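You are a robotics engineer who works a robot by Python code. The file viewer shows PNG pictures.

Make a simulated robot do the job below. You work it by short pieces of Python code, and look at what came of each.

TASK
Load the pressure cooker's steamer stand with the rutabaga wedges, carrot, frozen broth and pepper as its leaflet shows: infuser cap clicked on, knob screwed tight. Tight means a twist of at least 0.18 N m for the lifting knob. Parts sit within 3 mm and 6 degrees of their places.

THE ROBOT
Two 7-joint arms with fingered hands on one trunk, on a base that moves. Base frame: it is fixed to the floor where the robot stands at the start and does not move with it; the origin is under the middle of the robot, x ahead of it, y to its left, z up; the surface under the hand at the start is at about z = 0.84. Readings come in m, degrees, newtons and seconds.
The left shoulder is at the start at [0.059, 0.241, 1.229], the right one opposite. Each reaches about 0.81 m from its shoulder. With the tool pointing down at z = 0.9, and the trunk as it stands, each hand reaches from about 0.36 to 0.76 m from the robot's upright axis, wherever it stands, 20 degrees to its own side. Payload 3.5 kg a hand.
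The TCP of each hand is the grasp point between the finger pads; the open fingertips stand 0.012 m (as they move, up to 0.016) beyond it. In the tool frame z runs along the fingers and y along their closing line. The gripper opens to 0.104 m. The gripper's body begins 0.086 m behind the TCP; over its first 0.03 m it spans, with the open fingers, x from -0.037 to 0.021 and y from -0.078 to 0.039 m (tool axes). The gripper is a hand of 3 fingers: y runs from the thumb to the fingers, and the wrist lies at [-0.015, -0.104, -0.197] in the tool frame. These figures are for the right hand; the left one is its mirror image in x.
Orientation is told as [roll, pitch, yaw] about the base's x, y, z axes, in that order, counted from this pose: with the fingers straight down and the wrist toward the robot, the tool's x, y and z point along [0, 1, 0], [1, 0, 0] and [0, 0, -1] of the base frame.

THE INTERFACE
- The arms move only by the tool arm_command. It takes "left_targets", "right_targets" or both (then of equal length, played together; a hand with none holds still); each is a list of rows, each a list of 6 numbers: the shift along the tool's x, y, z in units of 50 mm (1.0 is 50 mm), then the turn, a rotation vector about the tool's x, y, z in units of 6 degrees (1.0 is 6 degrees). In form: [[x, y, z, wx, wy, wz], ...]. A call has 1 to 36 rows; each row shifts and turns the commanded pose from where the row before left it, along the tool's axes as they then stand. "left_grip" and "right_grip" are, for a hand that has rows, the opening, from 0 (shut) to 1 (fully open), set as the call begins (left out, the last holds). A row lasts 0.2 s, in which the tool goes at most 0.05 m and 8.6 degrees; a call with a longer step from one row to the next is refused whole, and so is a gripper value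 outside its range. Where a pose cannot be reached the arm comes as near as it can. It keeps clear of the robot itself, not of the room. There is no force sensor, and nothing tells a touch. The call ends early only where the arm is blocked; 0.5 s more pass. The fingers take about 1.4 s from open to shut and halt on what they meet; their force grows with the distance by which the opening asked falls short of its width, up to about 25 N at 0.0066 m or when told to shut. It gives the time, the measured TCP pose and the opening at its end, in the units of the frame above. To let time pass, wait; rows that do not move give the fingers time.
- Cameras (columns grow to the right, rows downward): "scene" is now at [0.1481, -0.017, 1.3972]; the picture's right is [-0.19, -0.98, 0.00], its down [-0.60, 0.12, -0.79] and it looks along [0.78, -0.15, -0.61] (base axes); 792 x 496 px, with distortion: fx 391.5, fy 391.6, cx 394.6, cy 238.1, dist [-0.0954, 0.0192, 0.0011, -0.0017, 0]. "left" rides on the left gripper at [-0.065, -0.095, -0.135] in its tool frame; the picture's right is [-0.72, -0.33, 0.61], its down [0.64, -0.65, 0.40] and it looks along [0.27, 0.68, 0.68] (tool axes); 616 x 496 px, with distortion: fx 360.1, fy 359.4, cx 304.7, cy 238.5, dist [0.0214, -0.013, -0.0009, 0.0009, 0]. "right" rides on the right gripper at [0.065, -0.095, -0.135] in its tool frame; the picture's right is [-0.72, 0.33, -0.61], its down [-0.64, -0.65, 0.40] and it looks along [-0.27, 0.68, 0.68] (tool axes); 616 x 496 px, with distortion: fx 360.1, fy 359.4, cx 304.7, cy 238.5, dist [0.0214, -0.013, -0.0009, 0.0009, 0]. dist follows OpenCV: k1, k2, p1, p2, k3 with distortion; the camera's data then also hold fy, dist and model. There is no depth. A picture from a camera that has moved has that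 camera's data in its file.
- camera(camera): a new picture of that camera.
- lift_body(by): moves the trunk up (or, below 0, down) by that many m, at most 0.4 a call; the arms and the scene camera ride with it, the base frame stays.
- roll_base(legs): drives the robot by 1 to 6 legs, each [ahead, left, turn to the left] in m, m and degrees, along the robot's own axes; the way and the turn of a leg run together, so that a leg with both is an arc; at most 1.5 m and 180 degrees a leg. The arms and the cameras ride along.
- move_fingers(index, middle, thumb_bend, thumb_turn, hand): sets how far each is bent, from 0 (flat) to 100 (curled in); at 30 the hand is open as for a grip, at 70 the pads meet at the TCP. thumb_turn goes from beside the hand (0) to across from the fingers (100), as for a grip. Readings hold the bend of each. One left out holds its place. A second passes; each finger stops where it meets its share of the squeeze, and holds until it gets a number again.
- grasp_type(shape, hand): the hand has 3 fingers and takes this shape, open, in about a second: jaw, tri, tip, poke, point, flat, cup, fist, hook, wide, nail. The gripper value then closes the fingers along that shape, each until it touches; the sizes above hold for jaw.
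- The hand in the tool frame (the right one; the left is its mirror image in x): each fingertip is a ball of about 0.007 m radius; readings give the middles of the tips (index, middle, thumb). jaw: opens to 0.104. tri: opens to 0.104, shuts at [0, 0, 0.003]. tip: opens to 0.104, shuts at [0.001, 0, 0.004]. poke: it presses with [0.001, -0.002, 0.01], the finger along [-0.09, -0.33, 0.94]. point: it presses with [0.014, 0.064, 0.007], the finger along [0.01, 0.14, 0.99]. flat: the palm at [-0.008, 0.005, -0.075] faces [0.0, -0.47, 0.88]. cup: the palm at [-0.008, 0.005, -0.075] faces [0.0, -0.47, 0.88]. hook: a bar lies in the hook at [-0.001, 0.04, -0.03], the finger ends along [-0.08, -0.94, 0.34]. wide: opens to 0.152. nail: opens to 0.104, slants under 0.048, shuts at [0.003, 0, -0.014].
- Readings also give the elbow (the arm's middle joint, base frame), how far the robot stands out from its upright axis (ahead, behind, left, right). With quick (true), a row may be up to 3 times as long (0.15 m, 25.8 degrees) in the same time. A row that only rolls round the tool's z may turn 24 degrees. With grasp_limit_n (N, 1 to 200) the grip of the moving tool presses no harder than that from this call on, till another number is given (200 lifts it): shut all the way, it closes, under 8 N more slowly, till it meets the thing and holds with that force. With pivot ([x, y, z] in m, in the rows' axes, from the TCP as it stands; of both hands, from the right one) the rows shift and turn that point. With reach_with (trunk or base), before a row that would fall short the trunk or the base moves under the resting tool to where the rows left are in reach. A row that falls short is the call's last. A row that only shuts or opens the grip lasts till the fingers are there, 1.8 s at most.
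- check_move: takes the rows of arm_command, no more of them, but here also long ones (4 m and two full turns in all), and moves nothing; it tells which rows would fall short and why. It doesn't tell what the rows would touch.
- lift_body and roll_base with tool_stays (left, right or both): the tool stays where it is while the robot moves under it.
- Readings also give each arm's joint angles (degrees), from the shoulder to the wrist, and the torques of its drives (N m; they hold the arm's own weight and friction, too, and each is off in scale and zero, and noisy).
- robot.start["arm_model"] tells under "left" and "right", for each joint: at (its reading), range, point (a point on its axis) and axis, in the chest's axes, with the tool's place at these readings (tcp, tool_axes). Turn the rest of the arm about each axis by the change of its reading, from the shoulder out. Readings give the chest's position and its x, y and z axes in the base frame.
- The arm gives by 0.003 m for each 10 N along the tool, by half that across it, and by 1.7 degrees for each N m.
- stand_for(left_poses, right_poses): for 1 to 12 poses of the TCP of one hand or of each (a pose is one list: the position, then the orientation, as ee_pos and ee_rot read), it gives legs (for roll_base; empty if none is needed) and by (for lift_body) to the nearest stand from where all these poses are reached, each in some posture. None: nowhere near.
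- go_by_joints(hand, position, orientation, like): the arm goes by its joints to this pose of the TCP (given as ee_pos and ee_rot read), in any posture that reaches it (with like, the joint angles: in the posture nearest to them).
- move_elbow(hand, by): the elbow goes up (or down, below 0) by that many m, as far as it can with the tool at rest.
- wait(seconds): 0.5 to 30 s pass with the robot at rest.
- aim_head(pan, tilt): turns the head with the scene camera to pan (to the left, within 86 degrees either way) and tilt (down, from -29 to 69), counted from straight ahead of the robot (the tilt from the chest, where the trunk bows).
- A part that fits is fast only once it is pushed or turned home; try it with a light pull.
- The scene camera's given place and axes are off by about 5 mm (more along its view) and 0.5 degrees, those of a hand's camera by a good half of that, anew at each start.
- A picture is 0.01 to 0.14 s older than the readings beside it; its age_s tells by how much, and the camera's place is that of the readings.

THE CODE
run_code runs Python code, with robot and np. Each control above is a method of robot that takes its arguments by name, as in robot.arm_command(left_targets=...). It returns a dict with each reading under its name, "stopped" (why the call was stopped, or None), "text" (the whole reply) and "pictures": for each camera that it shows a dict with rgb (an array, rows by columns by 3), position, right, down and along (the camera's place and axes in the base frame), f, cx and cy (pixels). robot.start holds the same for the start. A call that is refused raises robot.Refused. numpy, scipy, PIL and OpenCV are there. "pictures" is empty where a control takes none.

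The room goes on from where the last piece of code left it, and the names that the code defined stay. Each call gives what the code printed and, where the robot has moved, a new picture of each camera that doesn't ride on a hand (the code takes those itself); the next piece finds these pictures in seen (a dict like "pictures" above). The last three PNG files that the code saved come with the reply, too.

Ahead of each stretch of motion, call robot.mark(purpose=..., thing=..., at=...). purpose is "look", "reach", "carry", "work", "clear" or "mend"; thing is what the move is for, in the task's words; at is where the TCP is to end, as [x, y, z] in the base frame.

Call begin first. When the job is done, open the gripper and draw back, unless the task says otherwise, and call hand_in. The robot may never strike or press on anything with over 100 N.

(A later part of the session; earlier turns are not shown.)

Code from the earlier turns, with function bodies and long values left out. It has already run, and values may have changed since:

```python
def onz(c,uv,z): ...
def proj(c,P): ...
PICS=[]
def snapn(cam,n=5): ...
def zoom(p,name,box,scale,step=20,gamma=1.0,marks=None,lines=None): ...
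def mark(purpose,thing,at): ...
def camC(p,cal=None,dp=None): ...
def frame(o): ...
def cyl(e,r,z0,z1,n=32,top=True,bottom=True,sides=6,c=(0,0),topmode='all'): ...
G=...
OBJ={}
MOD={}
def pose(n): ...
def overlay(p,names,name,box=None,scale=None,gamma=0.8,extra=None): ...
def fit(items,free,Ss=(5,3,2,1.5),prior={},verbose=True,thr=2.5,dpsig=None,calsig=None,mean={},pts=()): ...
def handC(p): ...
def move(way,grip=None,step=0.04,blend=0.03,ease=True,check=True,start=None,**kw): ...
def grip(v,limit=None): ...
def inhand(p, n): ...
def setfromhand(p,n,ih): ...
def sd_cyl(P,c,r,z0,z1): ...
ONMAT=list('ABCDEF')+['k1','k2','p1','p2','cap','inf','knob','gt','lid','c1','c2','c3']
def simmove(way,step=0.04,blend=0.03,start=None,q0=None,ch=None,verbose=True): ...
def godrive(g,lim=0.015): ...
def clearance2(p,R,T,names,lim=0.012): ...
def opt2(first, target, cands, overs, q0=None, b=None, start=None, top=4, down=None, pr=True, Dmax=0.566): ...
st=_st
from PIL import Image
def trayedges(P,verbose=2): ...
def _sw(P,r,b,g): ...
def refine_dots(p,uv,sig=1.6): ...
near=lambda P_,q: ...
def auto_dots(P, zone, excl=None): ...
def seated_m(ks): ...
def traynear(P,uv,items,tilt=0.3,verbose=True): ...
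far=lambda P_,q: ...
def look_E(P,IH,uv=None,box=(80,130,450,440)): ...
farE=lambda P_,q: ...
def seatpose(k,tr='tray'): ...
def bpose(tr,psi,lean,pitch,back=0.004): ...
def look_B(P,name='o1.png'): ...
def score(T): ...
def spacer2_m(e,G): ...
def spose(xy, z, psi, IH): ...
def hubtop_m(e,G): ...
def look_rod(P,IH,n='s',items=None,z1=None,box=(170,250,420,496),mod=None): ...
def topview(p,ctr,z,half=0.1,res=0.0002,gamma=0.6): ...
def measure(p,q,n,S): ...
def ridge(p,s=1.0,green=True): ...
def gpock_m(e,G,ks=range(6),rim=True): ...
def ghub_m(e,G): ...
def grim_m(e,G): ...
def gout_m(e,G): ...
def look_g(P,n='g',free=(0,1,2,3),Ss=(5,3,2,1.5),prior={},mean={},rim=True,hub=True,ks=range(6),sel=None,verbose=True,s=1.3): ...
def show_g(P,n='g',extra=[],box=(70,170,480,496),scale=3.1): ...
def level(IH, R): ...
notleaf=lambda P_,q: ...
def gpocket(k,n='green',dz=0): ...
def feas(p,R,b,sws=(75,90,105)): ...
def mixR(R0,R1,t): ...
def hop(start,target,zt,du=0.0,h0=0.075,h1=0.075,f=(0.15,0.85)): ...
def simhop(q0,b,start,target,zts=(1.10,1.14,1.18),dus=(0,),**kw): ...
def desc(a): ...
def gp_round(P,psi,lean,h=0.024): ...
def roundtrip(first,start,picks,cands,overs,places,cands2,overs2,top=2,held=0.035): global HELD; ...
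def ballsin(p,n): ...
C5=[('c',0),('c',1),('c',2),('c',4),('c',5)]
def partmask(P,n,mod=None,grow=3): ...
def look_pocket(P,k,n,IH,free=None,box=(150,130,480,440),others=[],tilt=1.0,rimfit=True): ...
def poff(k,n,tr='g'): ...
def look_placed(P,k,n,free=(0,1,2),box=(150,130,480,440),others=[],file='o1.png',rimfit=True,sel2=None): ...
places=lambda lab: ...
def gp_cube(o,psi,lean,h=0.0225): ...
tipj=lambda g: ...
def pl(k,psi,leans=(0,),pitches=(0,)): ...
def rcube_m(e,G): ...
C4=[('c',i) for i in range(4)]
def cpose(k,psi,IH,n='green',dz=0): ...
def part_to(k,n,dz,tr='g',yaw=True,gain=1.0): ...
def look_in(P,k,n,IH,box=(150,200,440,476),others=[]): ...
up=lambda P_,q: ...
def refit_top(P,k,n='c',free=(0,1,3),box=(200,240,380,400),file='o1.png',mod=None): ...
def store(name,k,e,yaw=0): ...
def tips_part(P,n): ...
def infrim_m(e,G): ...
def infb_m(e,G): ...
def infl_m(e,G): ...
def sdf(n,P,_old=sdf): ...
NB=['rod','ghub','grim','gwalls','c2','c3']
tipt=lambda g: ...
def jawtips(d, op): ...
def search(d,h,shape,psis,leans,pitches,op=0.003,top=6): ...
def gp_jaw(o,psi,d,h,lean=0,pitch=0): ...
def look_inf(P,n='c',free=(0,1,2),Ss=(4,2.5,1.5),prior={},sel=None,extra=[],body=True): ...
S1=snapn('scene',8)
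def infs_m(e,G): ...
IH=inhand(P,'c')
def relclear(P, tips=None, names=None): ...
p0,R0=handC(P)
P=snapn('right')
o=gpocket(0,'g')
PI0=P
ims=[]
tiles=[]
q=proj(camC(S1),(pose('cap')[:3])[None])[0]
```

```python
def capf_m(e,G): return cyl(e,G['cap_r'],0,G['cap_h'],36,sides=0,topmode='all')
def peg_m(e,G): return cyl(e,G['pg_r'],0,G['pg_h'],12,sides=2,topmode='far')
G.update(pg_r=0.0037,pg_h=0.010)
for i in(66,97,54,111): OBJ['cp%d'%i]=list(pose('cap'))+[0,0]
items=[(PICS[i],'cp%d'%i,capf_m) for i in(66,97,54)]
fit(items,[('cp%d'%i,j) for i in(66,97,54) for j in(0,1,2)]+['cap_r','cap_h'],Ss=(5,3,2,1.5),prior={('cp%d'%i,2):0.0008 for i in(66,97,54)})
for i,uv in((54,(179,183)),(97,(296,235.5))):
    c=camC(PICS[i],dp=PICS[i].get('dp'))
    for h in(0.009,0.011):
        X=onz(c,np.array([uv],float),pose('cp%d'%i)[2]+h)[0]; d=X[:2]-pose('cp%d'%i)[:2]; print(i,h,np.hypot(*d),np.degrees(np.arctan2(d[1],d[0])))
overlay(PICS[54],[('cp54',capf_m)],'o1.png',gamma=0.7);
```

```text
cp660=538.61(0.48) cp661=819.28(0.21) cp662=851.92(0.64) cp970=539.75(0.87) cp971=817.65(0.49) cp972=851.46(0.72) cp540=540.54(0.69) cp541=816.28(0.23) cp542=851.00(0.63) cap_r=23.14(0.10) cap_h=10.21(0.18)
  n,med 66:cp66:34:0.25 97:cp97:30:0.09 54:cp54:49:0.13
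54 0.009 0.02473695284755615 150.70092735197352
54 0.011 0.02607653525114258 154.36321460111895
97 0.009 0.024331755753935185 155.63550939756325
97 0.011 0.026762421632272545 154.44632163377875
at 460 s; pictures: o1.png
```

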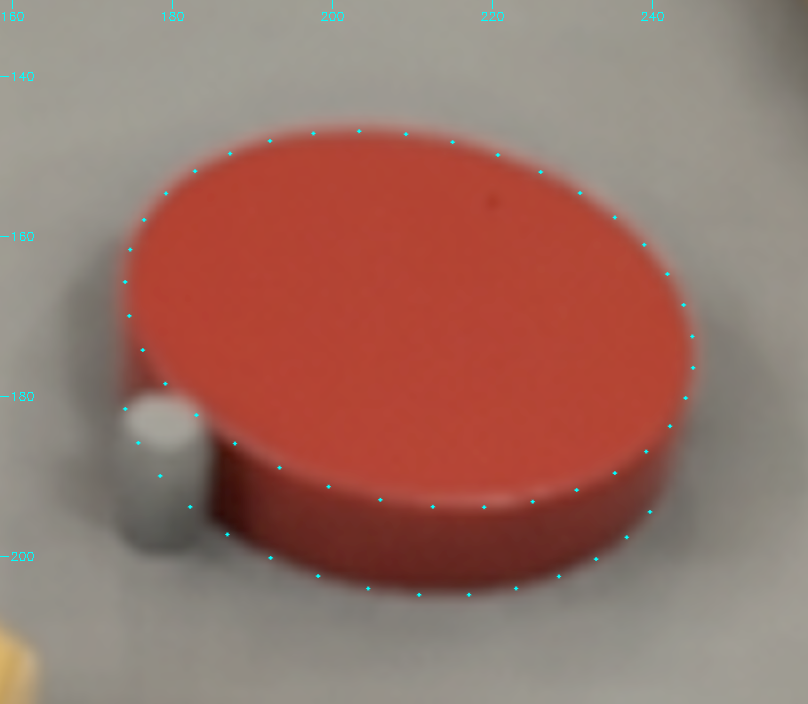

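```python
OBJ['cap']=[0.5398,0.8177,np.nan,0]; OBJ['peg']=[0.5398+0.0263*np.cos(np.radians(154)),0.8177+0.0263*np.sin(np.radians(154)),np.nan,0]
def sdf(n,P,_old=sdf):
    if n=='peg': o=pose(n); return sd_cyl(P,o,0.0036,0,o[2]+0.011)
    return _old(n,P)
p0,R0=handC(P); y=R0[:,1].copy(); y[2]=0; y/=np.linalg.norm(y)
first=[(p0+y*0.0012+[0,0,0.012],R0),(p0+y*0.002+[0,0,0.10],R0)]
HELD=[0.03]
for psi in(8,15,25):
    tg=gp_jaw(pose('cap'),psi,0.0462,0.0075); print(psi,clearance2(*tg,jawtips(0.0462,0.006)[0],['knob','peg'],lim=0.04),clearance2(*tg,jawtips(0.0462,-0.001)[0],['peg'],lim=0.04))
    o=opt2(first,tg,[(u,v,h) for u in(-0.04,0.015) for v in(0.7,0.78,0.86) for h in(15,25,35)],[(1.18,None,0)],start=(p0,R0),top=3)
```

```text
8 [(8.3, 'thumb', 'peg')] [(3.7, 'thumb', 'peg'), (39.4, 'index', 'peg')]
0.64 g [-0.04  0.7  25.  ] over (1.18, None, 0) m 29 leaf 0.022 wall 0.136 rod 0.248 err 0.0001 q2 49 dq 8 q [  62.   13. -100.   54.   30.  -52.   91.]
0.64 g [-0.04  0.86 15.  ] over (1.18, None, 0) m 36 leaf 0.022 wall 0.136 rod 0.205 err 0.0000 q2 50 dq 7 q [ 61.  27. -99.  70.  25. -47.  85.]
0.64 g [-0.04  0.78 25.  ] over (1.18, None, 0) m 29 leaf 0.022 wall 0.136 rod 0.191 err 0.0000 q2 50 dq 7 q [  61.   28. -100.   72.   25.  -53.   94.]
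15 [(11.4, 'thumb', 'peg')] [(6.9, 'thumb', 'peg'), (37.9, 'index', 'peg')]
0.65 g [-0.04  0.7  25.  ] over (1.18, None, 0) m 33 leaf 0.022 wall 0.136 rod 0.248 err 0.0001 q2 49 dq 8 q [  62.   15. -100.   56.   29.  -48.   85.]
0.65 g [-0.04  0.78 25.  ] over (1.18, None, 0) m 34 leaf 0.022 wall 0.136 rod 0.191 err 0.0000 q2 51 dq 7 q [ 61.  30. -99.  72.  24. -48.  88.]
0.65 g [-0.04  0.86 15.  ] over (1.18, None, 0) m 41 leaf 0.022 wall 0.136 rod 0.205 err 0.0000 q2 51 dq 7 q [ 61.  29. -99.  70.  26. -41.  77.]
25 [(16.0, 'thumb', 'peg'), (37.0, 'thumb', 'knob')] [(11.4, 'thumb', 'peg'), (35.4, 'index', 'peg')]
0.67 g [-0.04  0.7  25.  ] over (1.18, None, 0) m 40 leaf 0.022 wall 0.136 rod 0.248 err 0.0001 q2 49 dq 8 q [ 62.  18. -99.  58.  31. -41.  75.]
0.66 g [-0.04  0.78 25.  ] over (1.18, None, 0) m 39 leaf 0.022 wall 0.136 rod 0.191 err 0.0000 q2 52 dq 7 q [ 60.  33. -98.  73.  25. -41.  77.]
0.65 g [-0.04  0.78 15.  ] over (1.18, None, 0) m 40 leaf 0.022 wall 0.136 rod 0.267 err 0.0001 q2 50 dq 8 q [ 62.  17. -99.  58.  34. -36.  65.]
at 460 s; pictures: none, as the robot has not moved
```

```python
move(first,step=0.03,blend=0.006,start=(p0,R0))
PI1=snapn('right',8); P=PI1; OBJ['g']=list(pose('green'))
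look_g(P,free=range(6),Ss=(6,4,2.5,1.5),prior={('g',0):0.003,('g',1):0.003,('g',4):0.4,('g',5):0.4,('g',3):2},mean={('g',2):0.9178,('g',4):0,('g',5):0}); OBJ['gI1']=list(OBJ['g'])
for nm,Pq in(('gI0',PI0),('gI1',PI1)):
    OBJ['g']=list(OBJ[nm])
    for dz in(0,0.003):
        o=gpocket(0,'g'); OBJ['c']=list(o); t,R=frame(o); OBJ['c'][:3]=list(t+R@np.array([0.002-dz*0.4,-0.002+dz*0.7,dz]))
        fit([(ridge(Pq,0.8,green=False),'c',infrim_m)],[('c',0),('c',1)],Ss=(4,3,2,1.5),thr=1.5,verbose=2); e=poff(0,'c')
overlay(P,[('c',infrim_m),('g',gpock_m),('g',gout_m),('g',ghub_m)],'o1.png',gamma=0.7);
```

```text
rows 5 err mm [ 2.5  0.5 -2.4] (reading [ 5.1  1.8 -2.2] ) deg [0.03 0.03 0.03] gap 0.0403 elbow [0.425 0.053 1.306] q [77.4, 49.7, -92.4, 81.3, 40.1, -65.2, 89.8]
g0=653.85(0.17) g1=245.33(0.17) g2=916.47(0.43) g3=10.26(0.18) g4=0.47(0.19) g5=0.08(0.21)
  n,med 179r:g:28:0.32 179:g:18:0.13 179:g:20:0.15
c0=710.64(0.16) c1=253.87(0.12)
  c in pocket 0: radial, tangential, height mm [ 2.9 -2.5  0. ] tilt 0.0 yaw 0.0
c0=708.74(0.15) c1=255.35(0.12)
  c in pocket 0: radial, tangential, height mm [ 1.3 -0.7  3. ] tilt 0.0 yaw 0.0
c0=710.70(0.12) c1=253.16(0.12)
  c in pocket 0: radial, tangential, height mm [ 1.3 -2.4  0. ] tilt 0.0 yaw 0.0
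c0=709.72(0.09) c1=254.23(0.10)
  c in pocket 0: radial, tangential, height mm [ 0.6 -1.1  3. ] tilt 0.0 yaw 0.0
at 461 s; pictures: scene, o1.png
```

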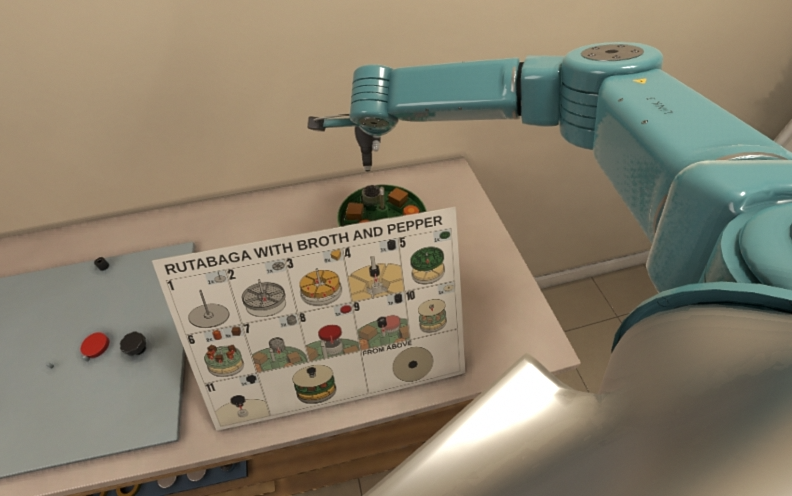

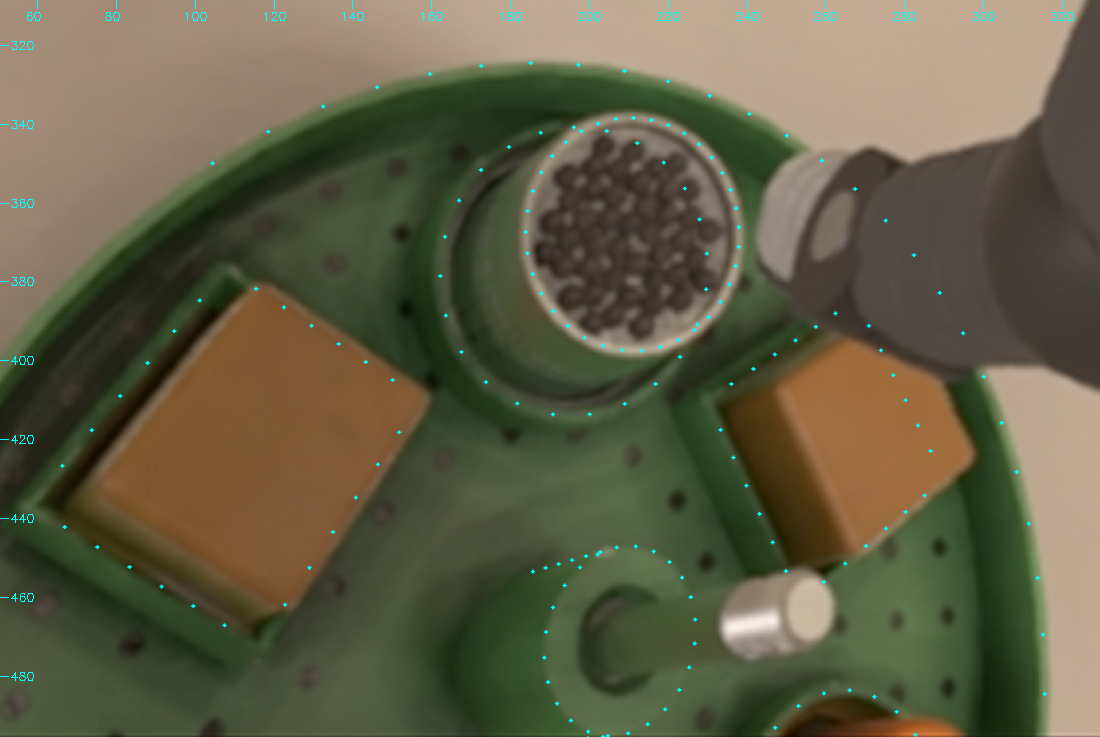

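```python
OBJ['green'][3]=10.4; INFH=0.0335; store('inf',0,(0.7,-0.7)); OBJ['inf'][2]+=INFH-0.0302
for n,k,ee in(('k1',2,(-0.1,-1.5)),('k2',4,(-0.9,0.8)),('c2',1,(-1,-0.6)),('c3',5,(-1,0.8)),('c1',3,(0.4,-0.6))): store(n,k,ee)
p0,R0=handC(P); tg=gp_jaw(pose('cap'),15,0.0462,0.0075)
o=opt2([(p0+[0,0,0.05],R0)],tg,[(-0.04,v,h) for v in(0.72,0.78) for h in(20,25)],[(1.18,None,0)],start=(p0,R0),top=4); T=o[0]; assert T['s']>0.6
mark('reach','infuser cap',tg[0])
move(T['way'],step=0.035,blend=0.03,start=(p0,R0))
godrive(T['g'])
way=[(tg[0]+[0,0,0.12],tg[1]),(tg[0]+[0,0,0.03],tg[1])]
s=simmove(way+[tg]); assert s['m']>15 and s['leaf']>0.02 and s['err']<0.002
move(way,grip=0.55,step=0.04,blend=0.04)
P=snapn('right')
OBJ['c']=list(pose('cap'))+[0,0]; MOD['c']=capf_m
fit([(P,'c')],C4[:3],Ss=(7,4,2.5,1.5),prior={('c',2):0.001}); ballsin(P,'c')
overlay(P,['c',('peg',peg_m)],'o1.png',gamma=0.7,box=(150,240,350,420));
```

```text
1.25 g [-0.04  0.72 25.  ] over (1.18, None, 0) m 33 leaf 0.068 wall 0.133 rod 0.233 err 0.0001 q2 51 dq 8 q [  62.   19. -100.   61.   28.  -48.   86.]
1.25 g [-0.04  0.78 25.  ] over (1.18, None, 0) m 34 leaf 0.067 wall 0.133 rod 0.191 err 0.0000 q2 51 dq 7 q [  61.   30. -100.   72.   24.  -48.   88.]
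1.24 g [-0.04  0.78 20.  ] over (1.18, None, 0) m 36 leaf 0.065 wall 0.133 rod 0.227 err 0.0001 q2 51 dq 7 q [  61.   23. -100.   65.   27.  -46.   83.]
1.24 g [-0.04  0.72 20.  ] over (1.18, None, 0) m 33 leaf 0.067 wall 0.133 rod 0.274 err 0.0001 q2 51 dq 9 q [  62.   11. -100.   52.   31.  -45.   80.]
rows 10 err mm [-0.4  0.9 -0.1] (reading [ 0.8  2.7 -0.2] ) deg [-0.2   0.11 -0.25] gap 0.0402 elbow [0.447 0.142 1.367] q [92.2, 32.8, -88.2, 94.3, 55.0, -80.9, 73.8]
sweep clearance leaf, wall, rod [0.071 0.245 0.235]
base [-0.036  0.72  24.4  ]
sim q [  61.   17. -100.   59.   28.  -48.   87.] err 0.0000 margin 34 (j6) leaf 0.069 wall 0.296 q2max 32 dq 8 elb [0.35 0.56 1.21]
rows 9 err mm [ 1.4 -2.   1.5] (reading [ 1.4 -0.6  0.2] ) deg [0.01 0.14 0.23] gap 0.056 elbow [0.363 0.545 1.227] q [63.9, 20.8, -99.2, 66.7, 29.4, -52.0, 85.3]
c0=540.72(0.28) c1=817.37(0.11) c2=852.95(0.45)
  n,med 180:c:40:0.11
  index,middle,thumb s,y,h [[6.4, 34.9, 37.0], [-10.5, 34.9, 36.7], [0.1, -36.8, 37.9]]  pinch point [ 1.2 -2.  37.2]
at 469 s; pictures: scene, o1.png
```

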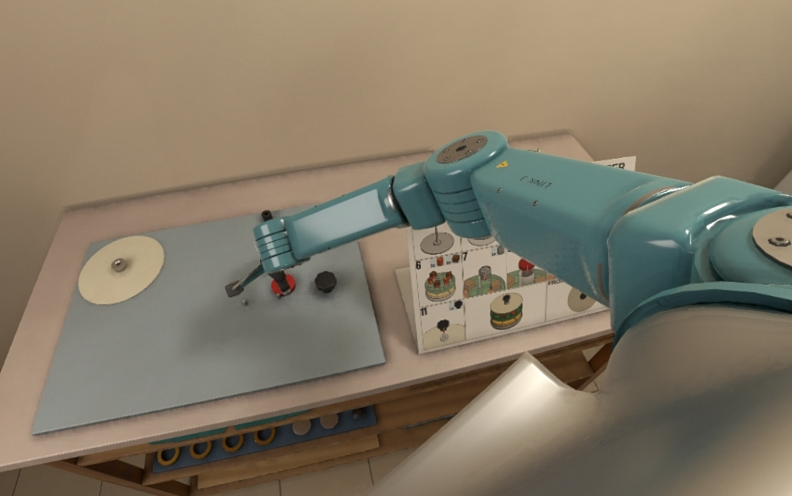

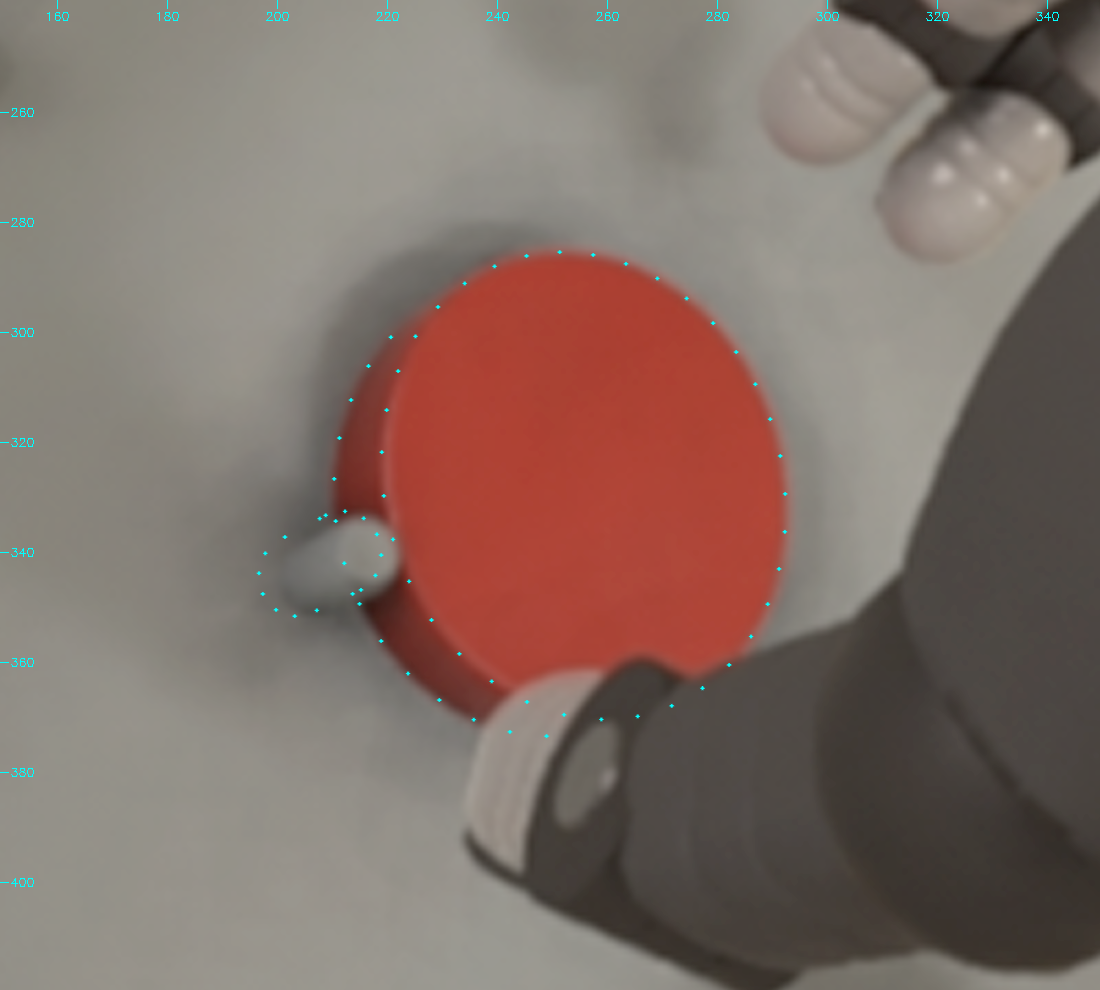

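```python
p0,R0=handC(P); c=pose('c'); tg=gp_jaw(c,15,0.0462,0.0078); xx,yy=tg[1][:,0],tg[1][:,1]; tp=tg[0]+yy*0.0008-xx*0.0008; print((tp-p0)*1000)
tau0=np.array(st['right_joint torques'])
move([(np.r_[tp[:2],p0[2]-0.012],tg[1]),(tp,tg[1])],step=0.008,blend=0.005,start=(p0,R0))
P=snapn('right'); fit([(P,'c')],C4[:3],Ss=(5,3,2,1.5),prior={('c',2):0.0015}); ballsin(P,'c'); print(tau0,st['right_joint torques'])
overlay(P,['c',('peg',peg_m)],'o1.png',gamma=0.7,box=(170,230,370,410));
```

```text
[  0.5332   1.0589 -29.7592]
rows 5 err mm [-0.7  1.2  0.3] (reading [-0.9  2.9 -0.3] ) deg [-0.03 -0.34 -0.25] gap 0.056 elbow [0.347 0.559 1.209] q [60.6, 17.2, -99.0, 59.1, 26.8, -48.3, 86.1]
c0=540.40(0.38) c1=817.31(0.12) c2=852.59(0.53)
  n,med 181:c:33:0.13
  index,middle,thumb s,y,h [[8.6, 35.7, 8.1], [-8.3, 35.7, 7.9], [2.3, -36.0, 8.6]]  pinch point [ 3.4 -1.2  8. ]
[12.13  0.11  4.14  0.66 -0.38  0.05  0.08] [10.68, -0.47, 3.33, 0.32, -0.34, 0.07, -0.01]
at 470 s; pictures: scene, o1.png
```

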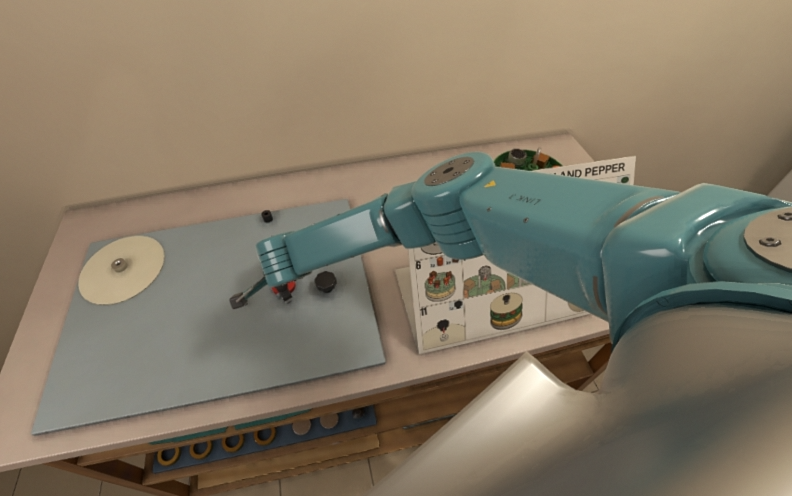

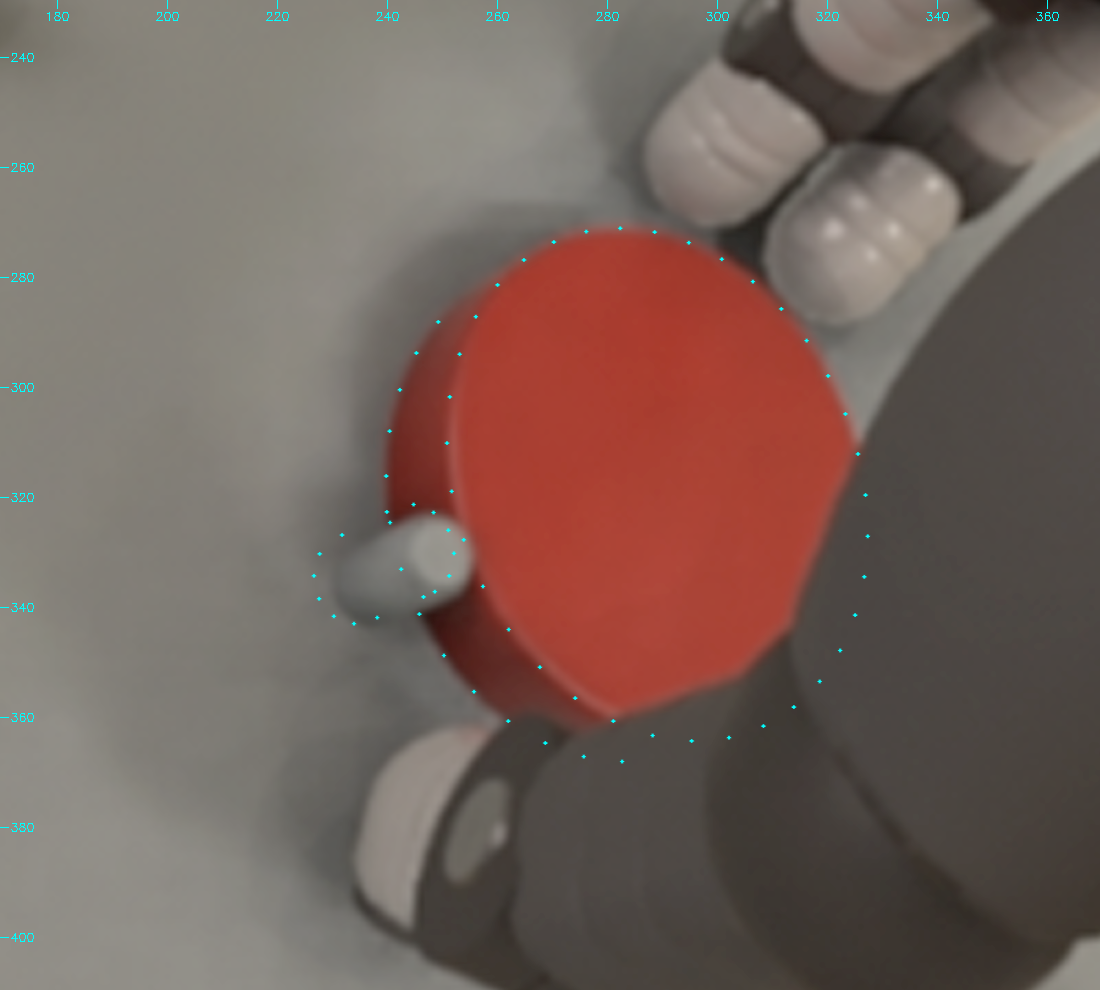

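```python
p0,R0=handC(P); Pa=P
move([(p0+[0,0,-0.0013],R0)],ease=False,start=(p0,R0))
P=snapn('right'); fit([(P,'c')],C4[:3],Ss=(4,2.5,1.5),prior={('c',2):0.003}); ballsin(P,'c'); print(st['right_joint torques'])
overlay(P,['c',('peg',peg_m)],'o1.png',gamma=0.7,box=(170,230,370,410));
```

```text
rows 1 err mm [0.3 0.2 1.2] (reading [0.2 2.  0.6] ) deg [ 0.03 -0.02 -0.02] gap 0.0565 elbow [0.351 0.56  1.208] q [60.5, 17.1, -98.9, 58.9, 26.8, -48.2, 86.0]
c0=540.38(0.41) c1=817.28(0.12) c2=852.59(0.58)
  n,med 182:c:34:0.12
  index,middle,thumb s,y,h [[8.4, 35.1, 8.4], [-8.1, 36.0, 7.8], [2.8, -36.6, 9.2]]  pinch point [ 3.6 -0.9  8. ]
[10.01, -0.48, 2.59, 0.85, -0.15, 0.04, 0.05]
at 471 s; pictures: scene, o1.png
```

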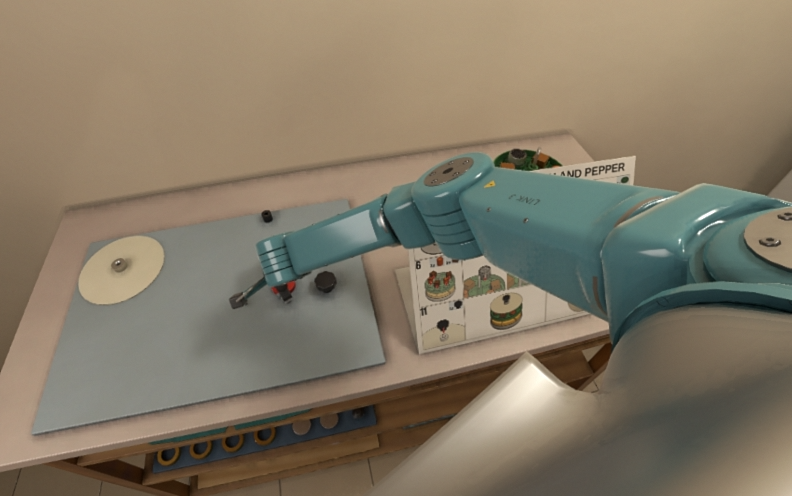

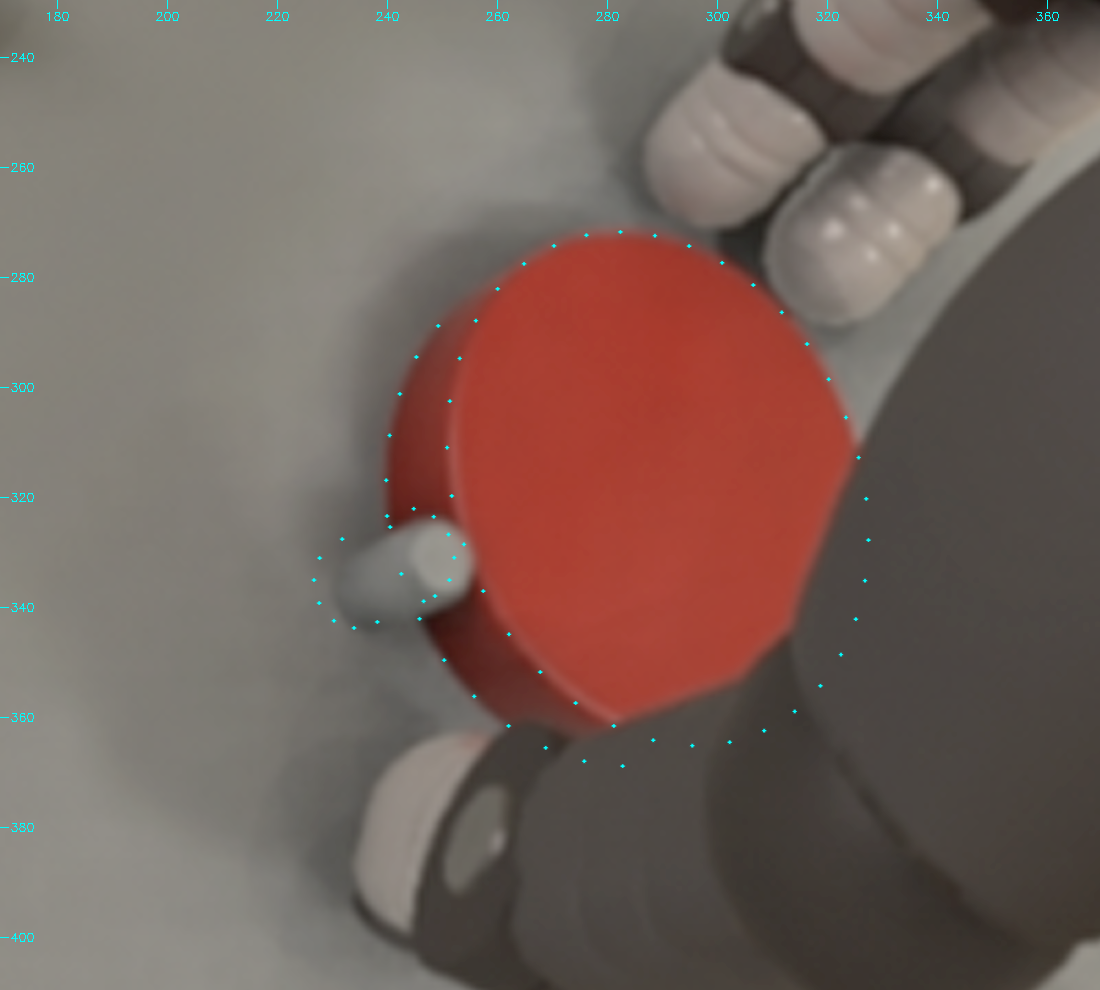

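```python
grip(0,15); P=snapn('right'); fit([(P,'c')],C5,Ss=(5,3,2,1.5),prior={('c',2):0.0005,('c',4):3,('c',5):3}); ballsin(P,'c'); IH=inhand(P,'c')
overlay(P,['c',('peg',peg_m)],'o1.png',gamma=0.7,box=(170,230,370,410));
```

```text
gap 0.0463 bend [53.0, 54.0, 51.0, 100.0] tips [[0.0065, 0.0296, 0.0038], [-0.0111, 0.0296, 0.0037], [-0.0005, -0.0325, 0.0025]]
c0=539.65(0.44) c1=817.02(0.23) c2=852.60(0.47) c4=-0.09(1.03) c5=0.01(0.75)
  n,med 183:c:22:0.11
  index,middle,thumb s,y,h [[11.1, 29.9, 8.9], [-6.5, 29.9, 9.0], [4.1, -32.2, 9.9]]  pinch point [ 5.5 -0.7  8.6]
at 472 s; pictures: scene, o1.png
```

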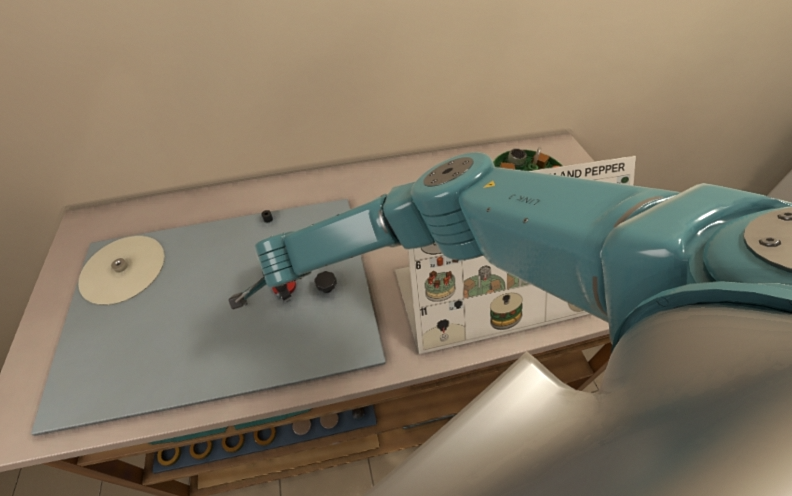

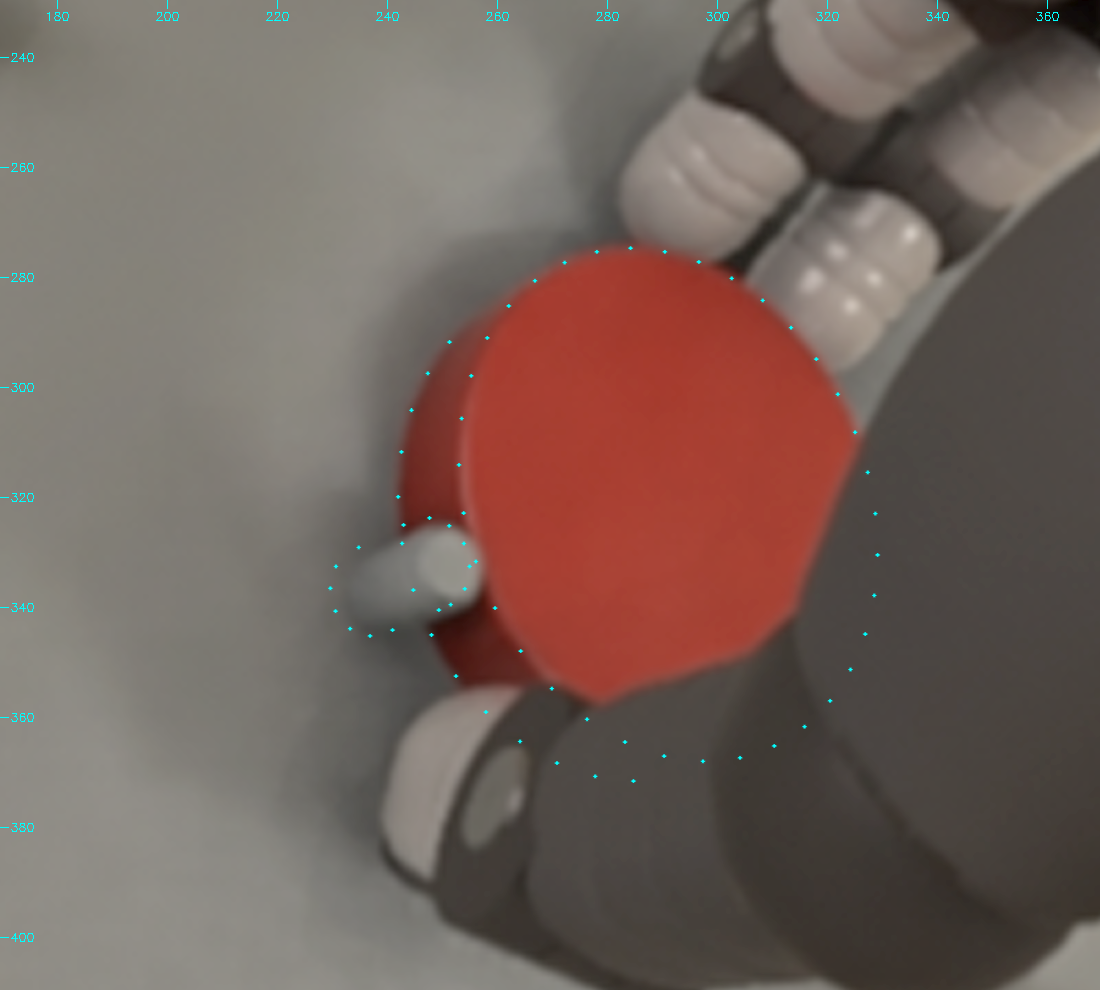

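```python
p0,R0=handC(P); print(st['right_joint torques'])
move([(p0+[0,0,0.0015]+R0[:,1]*0.0005,R0)],ease=False,start=(p0,R0),grip=0)
print(st['right_fingertips'],st['right_bend'],st['right_joint torques'])
P=snapn('right'); fit([(P,'c')],C5,Ss=(5,3,2,1.5),prior={('c',2):0.0005,('c',4):3,('c',5):3}); ballsin(P,'c'); IH=inhand(P,'c')
overlay(P,['c',('peg',peg_m)],'o1.png',gamma=0.7,box=(170,230,370,410));
```

```text
[9.52, -0.22, 2.5, 0.7, 0.02, 0.0, 0.02]
rows 1 err mm [-0.1 -1.5 -2.1] (reading [ 0.2  0.1 -3. ] ) deg [-0.06 -0.08 -0.  ] gap 0.0402 elbow [0.35  0.561 1.209] q [60.6, 17.1, -98.8, 58.9, 27.0, -48.2, 85.9]
[[0.0056, 0.0253, 0.0034], [-0.0112, 0.028, 0.0032], [0.0002, -0.0287, 0.0033]] [57.0, 54.0, 54.0, 100.0] [10.65, -0.03, 3.03, 0.17, -0.36, -0.05, 0.04]
c0=539.69(0.48) c1=814.49(0.27) c2=852.62(0.48) c4=0.47(1.17) c5=-0.11(0.89)
  n,med 184:c:19:0.09
  index,middle,thumb s,y,h [[11.3, 26.3, 8.6], [-5.5, 29.0, 8.9], [5.9, -27.7, 8.5]]  pinch point [ 6.6 -0.   8. ]
at 472 s; pictures: scene, o1.png
```

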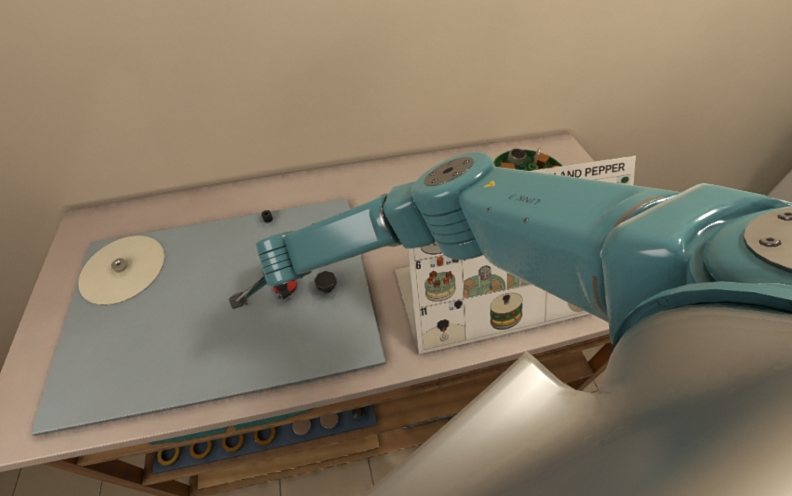

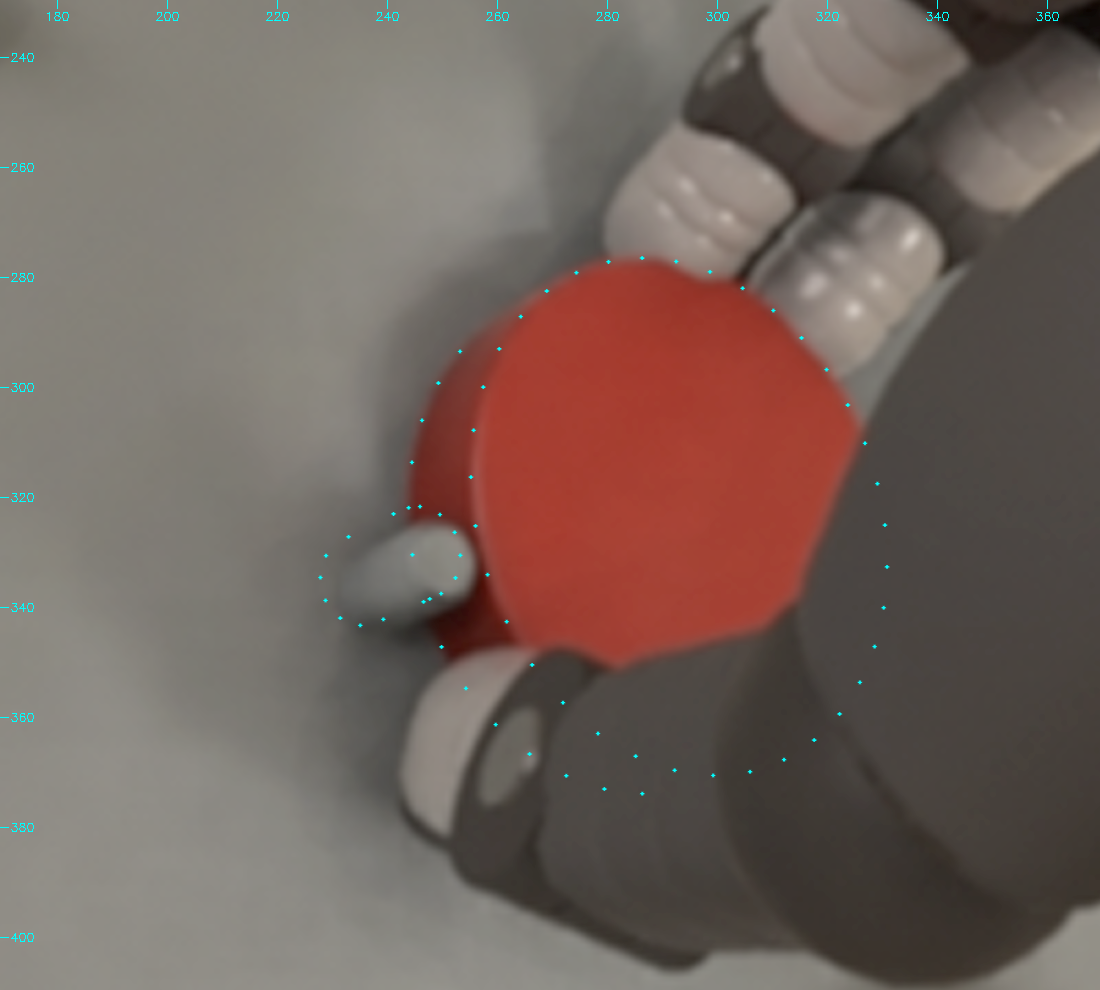

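```python
HELD=[0.035]; p0,R0=handC(P)
rimC=pose('inf')[:3]+[0,0,0.0302]; print('rim',rimC)
for psi in(-22,-19,-16,-13):
    tg=spose(rimC[:2],rimC[2]-0.0085,psi,IH); print(psi,clearance2(*tg,st['right_fingertips'],NB,lim=0.03)[:3],clearance2(*tg,[[0.006,0.032,0.004],[-0.011,0.033,0.004],[0,-0.034,0.003]],NB,lim=0.03)[:3])
first=[(p0+[0,0,0.03],R0),(p0+[0,0,0.10],R0)]
tg=spose(rimC[:2],rimC[2]-0.0085,-16,IH)
o=opt2(first,tg,[(0.02,v,h) for v in(0.3,0.38,0.46) for h in(15,25)],[(1.18,None,0)],start=(p0,R0),top=6)
mark('carry','infuser cap',tg[0]); 
move([(p0+[0,0,0.04],R0)],step=0.012,start=(p0,R0))
P=snapn('right'); setfromhand(P,'c',IH); fit([(P,'c')],C5,Ss=(5,3,2,1.5),prior={('c',2):0.0005,('c',4):3,('c',5):3}); ballsin(P,'c'); print(((inhand(P,'c')[0]-IH[0])*1000).round(1))
overlay(P,['c'],'o1.png',gamma=0.7,box=(170,230,370,410));
```

```text
rim [0.7115 0.2546 0.9543]
-22 [(1.9, 'thumb', 'c2'), (9.7, 'index', 'grim'), (12.0, 'middle', 'grim')] [(-0.8, 'thumb', 'c2'), (9.6, 'index', 'grim'), (9.9, 'middle', 'grim')]
-19 [(2.6, 'thumb', 'c2'), (9.7, 'index', 'grim'), (11.7, 'middle', 'grim')] [(0.6, 'thumb', 'c2'), (9.6, 'index', 'grim'), (9.8, 'middle', 'grim')]
-16 [(3.6, 'thumb', 'c2'), (9.7, 'index', 'grim'), (11.4, 'middle', 'grim')] [(2.2, 'thumb', 'c2'), (9.6, 'index', 'grim'), (9.8, 'middle', 'grim')]
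-13 [(4.6, 'thumb', 'c2'), (9.7, 'index', 'grim'), (11.2, 'middle', 'grim')] [(3.8, 'thumb', 'c2'), (9.6, 'index', 'grim'), (9.7, 'middle', 'grim')]
1.19 g [ 0.02  0.3  25.  ] over (1.18, None, 0) m 29 leaf 0.049 wall 0.127 rod 0.138 err 0.0000 q2 40 dq 7 q [ 71.  32. -93.  60.  41. -62.  88.]
1.19 g [ 0.02  0.38 25.  ] over (1.18, None, 0) m 32 leaf 0.050 wall 0.127 rod 0.138 err 0.0000 q2 53 dq 7 q [ 70.  45. -93.  69.  40. -59.  87.]
1.19 g [ 0.02  0.46 25.  ] over (1.18, None, 0) m 36 leaf 0.050 wall 0.127 rod 0.138 err 0.0000 q2 64 dq 7 q [ 69.  55. -94.  73.  42. -52.  83.]
1.19 g [ 0.02  0.46 15.  ] over (1.18, None, 0) m 39 leaf 0.040 wall 0.127 rod 0.138 err 0.0001 q2 46 dq 7 q [ 71.  37. -93.  57.  45. -51.  74.]
1.19 g [ 0.02  0.38 15.  ] over (1.18, None, 0) m 36 leaf 0.041 wall 0.127 rod 0.138 err 0.0000 q2 35 dq 7 q [ 71.  26. -93.  51.  43. -55.  77.]
rows 5 err mm [-0.9 -0.  -2.2] (reading [ 0.8  1.2 -2.9] ) deg [-0.03  0.15 -0.1 ] gap 0.0385 elbow [0.365 0.547 1.228] q [64.9, 21.2, -99.1, 68.8, 29.4, -54.0, 86.1]
c0=538.10(0.48) c1=814.04(0.29) c2=890.41(0.49) c4=0.75(1.34) c5=1.25(0.91)
  n,med 185:c:18:0.13
  index,middle,thumb s,y,h [[12.0, 25.4, 8.2], [-4.9, 28.9, 8.1], [6.1, -27.0, 8.6]]  pinch point [6.8 0.7 8.1]
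[-0.3 -0.7  0. ]
at 474 s; pictures: scene, o1.png
```

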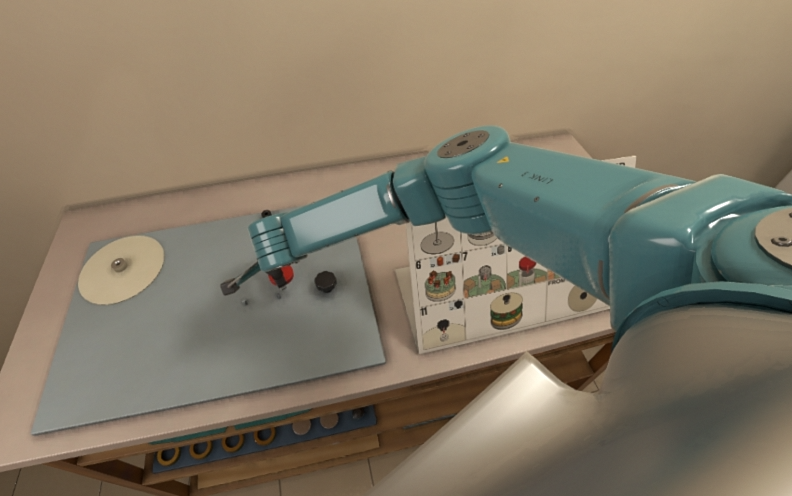

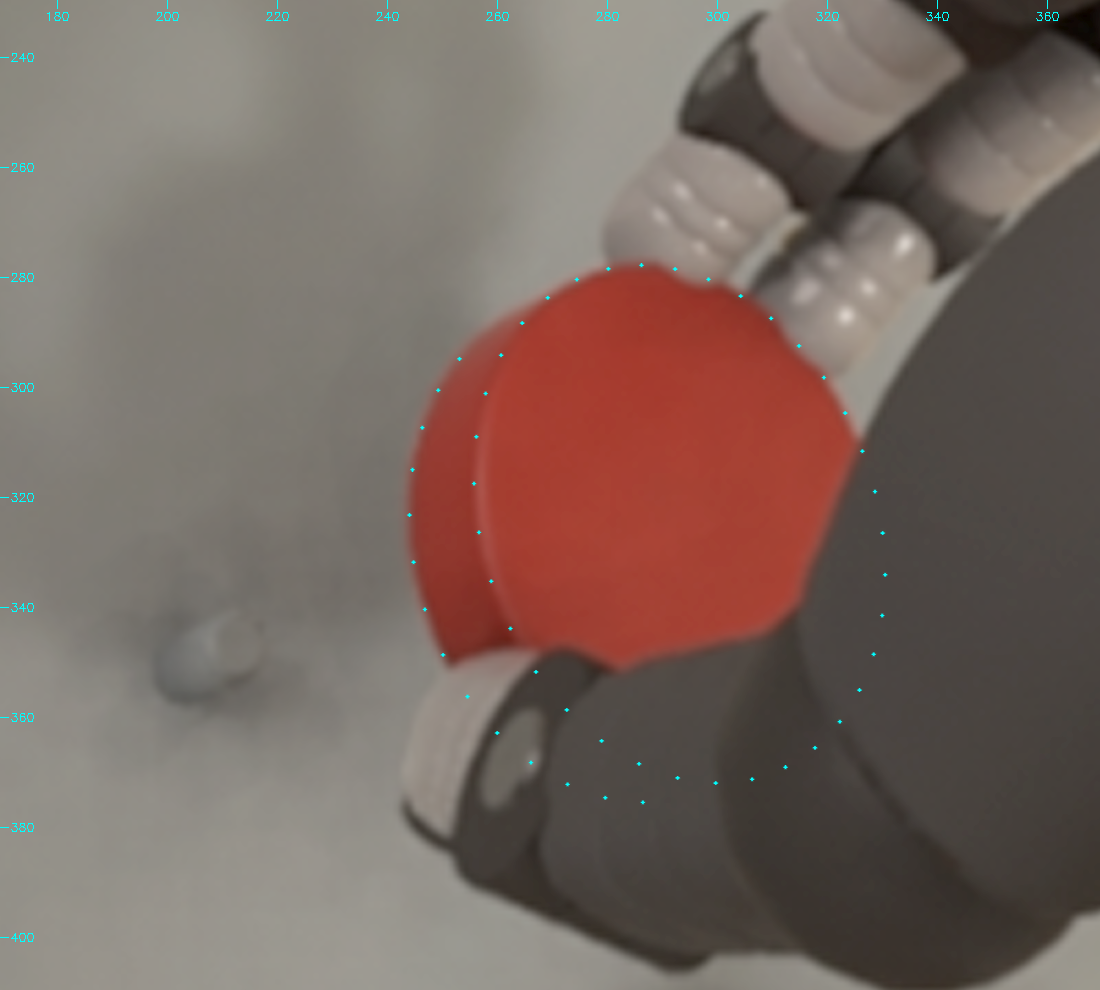

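```python
IH=inhand(P,'c'); p0,R0=handC(P); ONMAT.remove('cap')
OPEN=[[0.006,0.032,0.004],[-0.011,0.033,0.004],[0,-0.034,0.003]]
for psi in(-14,-11,-8,-5):
    tg=spose(rimC[:2],rimC[2]-0.0085,psi,IH); print(psi,clearance2(*tg,st['right_fingertips'],NB,lim=0.03)[:3],clearance2(*tg,OPEN,NB,lim=0.03)[:3])
tg=spose(rimC[:2],rimC[2]-0.0085,-9,IH)
T=opt2([(p0+[0,0,0.06],R0)],tg,[(0.02,0.38,23)],[(1.18,None,0)],start=(p0,R0))[0]; assert T['s']>0.7
move(T['way'],step=0.035,blend=0.03,start=(p0,R0))
assert st['right_finger_gap']>0.035
godrive(T['g'])
P=snapn('right'); S2=snapn('scene',8); setfromhand(P,'c',IH); fit([(P,'c')],C5,Ss=(4,2.5,1.5),prior={('c',2):0.0005,('c',4):2,('c',5):2}); ballsin(P,'c'); print(((inhand(P,'c')[0]-IH[0])*1000).round(1))
overlay(P,['c'],'o1.png',box=(200,230,380,400),gamma=0.7)
q=proj(camC(S2),pose('c')[:3][None])[0]
overlay(S2,['c'],'o2.png',box=(int(q[0])-25,max(0,int(q[1])-30),int(q[0])+25,int(q[1])+20),scale=20,gamma=0.7);
```

```text
-14 [(4.1, 'thumb', 'c2'), (10.2, 'index', 'grim'), (12.2, 'middle', 'grim')] [(2.7, 'thumb', 'c2'), (10.3, 'index', 'grim'), (10.5, 'middle', 'grim')]
-11 [(5.2, 'thumb', 'c2'), (10.2, 'index', 'grim'), (12.0, 'middle', 'grim')] [(4.4, 'thumb', 'c2'), (10.3, 'index', 'grim'), (10.5, 'middle', 'grim')]
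-8 [(6.4, 'thumb', 'c2'), (10.2, 'index', 'grim'), (10.5, 'thumb', 'rod')] [(6.1, 'thumb', 'c2'), (9.8, 'thumb', 'rod'), (9.9, 'thumb', 'ghub')]
-5 [(7.6, 'thumb', 'c2'), (8.5, 'thumb', 'rod'), (10.3, 'index', 'grim')] [(7.7, 'thumb', 'rod'), (7.8, 'thumb', 'c2'), (8.3, 'thumb', 'ghub')]
1.21 g [ 0.02  0.38 23.  ] over (1.18, None, 0) m 37 leaf 0.046 wall 0.127 rod 0.138 err 0.0000 q2 51 dq 6 q [ 71.  43. -95.  68.  40. -54.  81.]
rows 12 err mm [ 2.3 -0.4  0.1] (reading [ 0.9 -0.2 -0.8] ) deg [ 0.02 -0.01  0.32] gap 0.0385 elbow [0.377 0.403 1.368] q [92.1, 51.3, -88.5, 84.1, 54.5, -76.9, 68.0]
sweep clearance leaf, wall, rod [0.145 0.126 0.137]
base [ 0.026  0.377 22.9  ]
c0=713.32(0.44) c1=249.13(0.32) c2=1167.53(0.48) c4=-0.46(1.00) c5=-0.23(1.08)
  n,med 186:c:20:0.13
  index,middle,thumb s,y,h [[13.3, 24.5, 8.2], [-4.6, 28.2, 8.8], [6.1, -27.4, 7.7]]  pinch point [7.1 0.  8. ]
[-0.2  0.5  0.1]
at 480 s; pictures: scene, o1.png, o2.png
```

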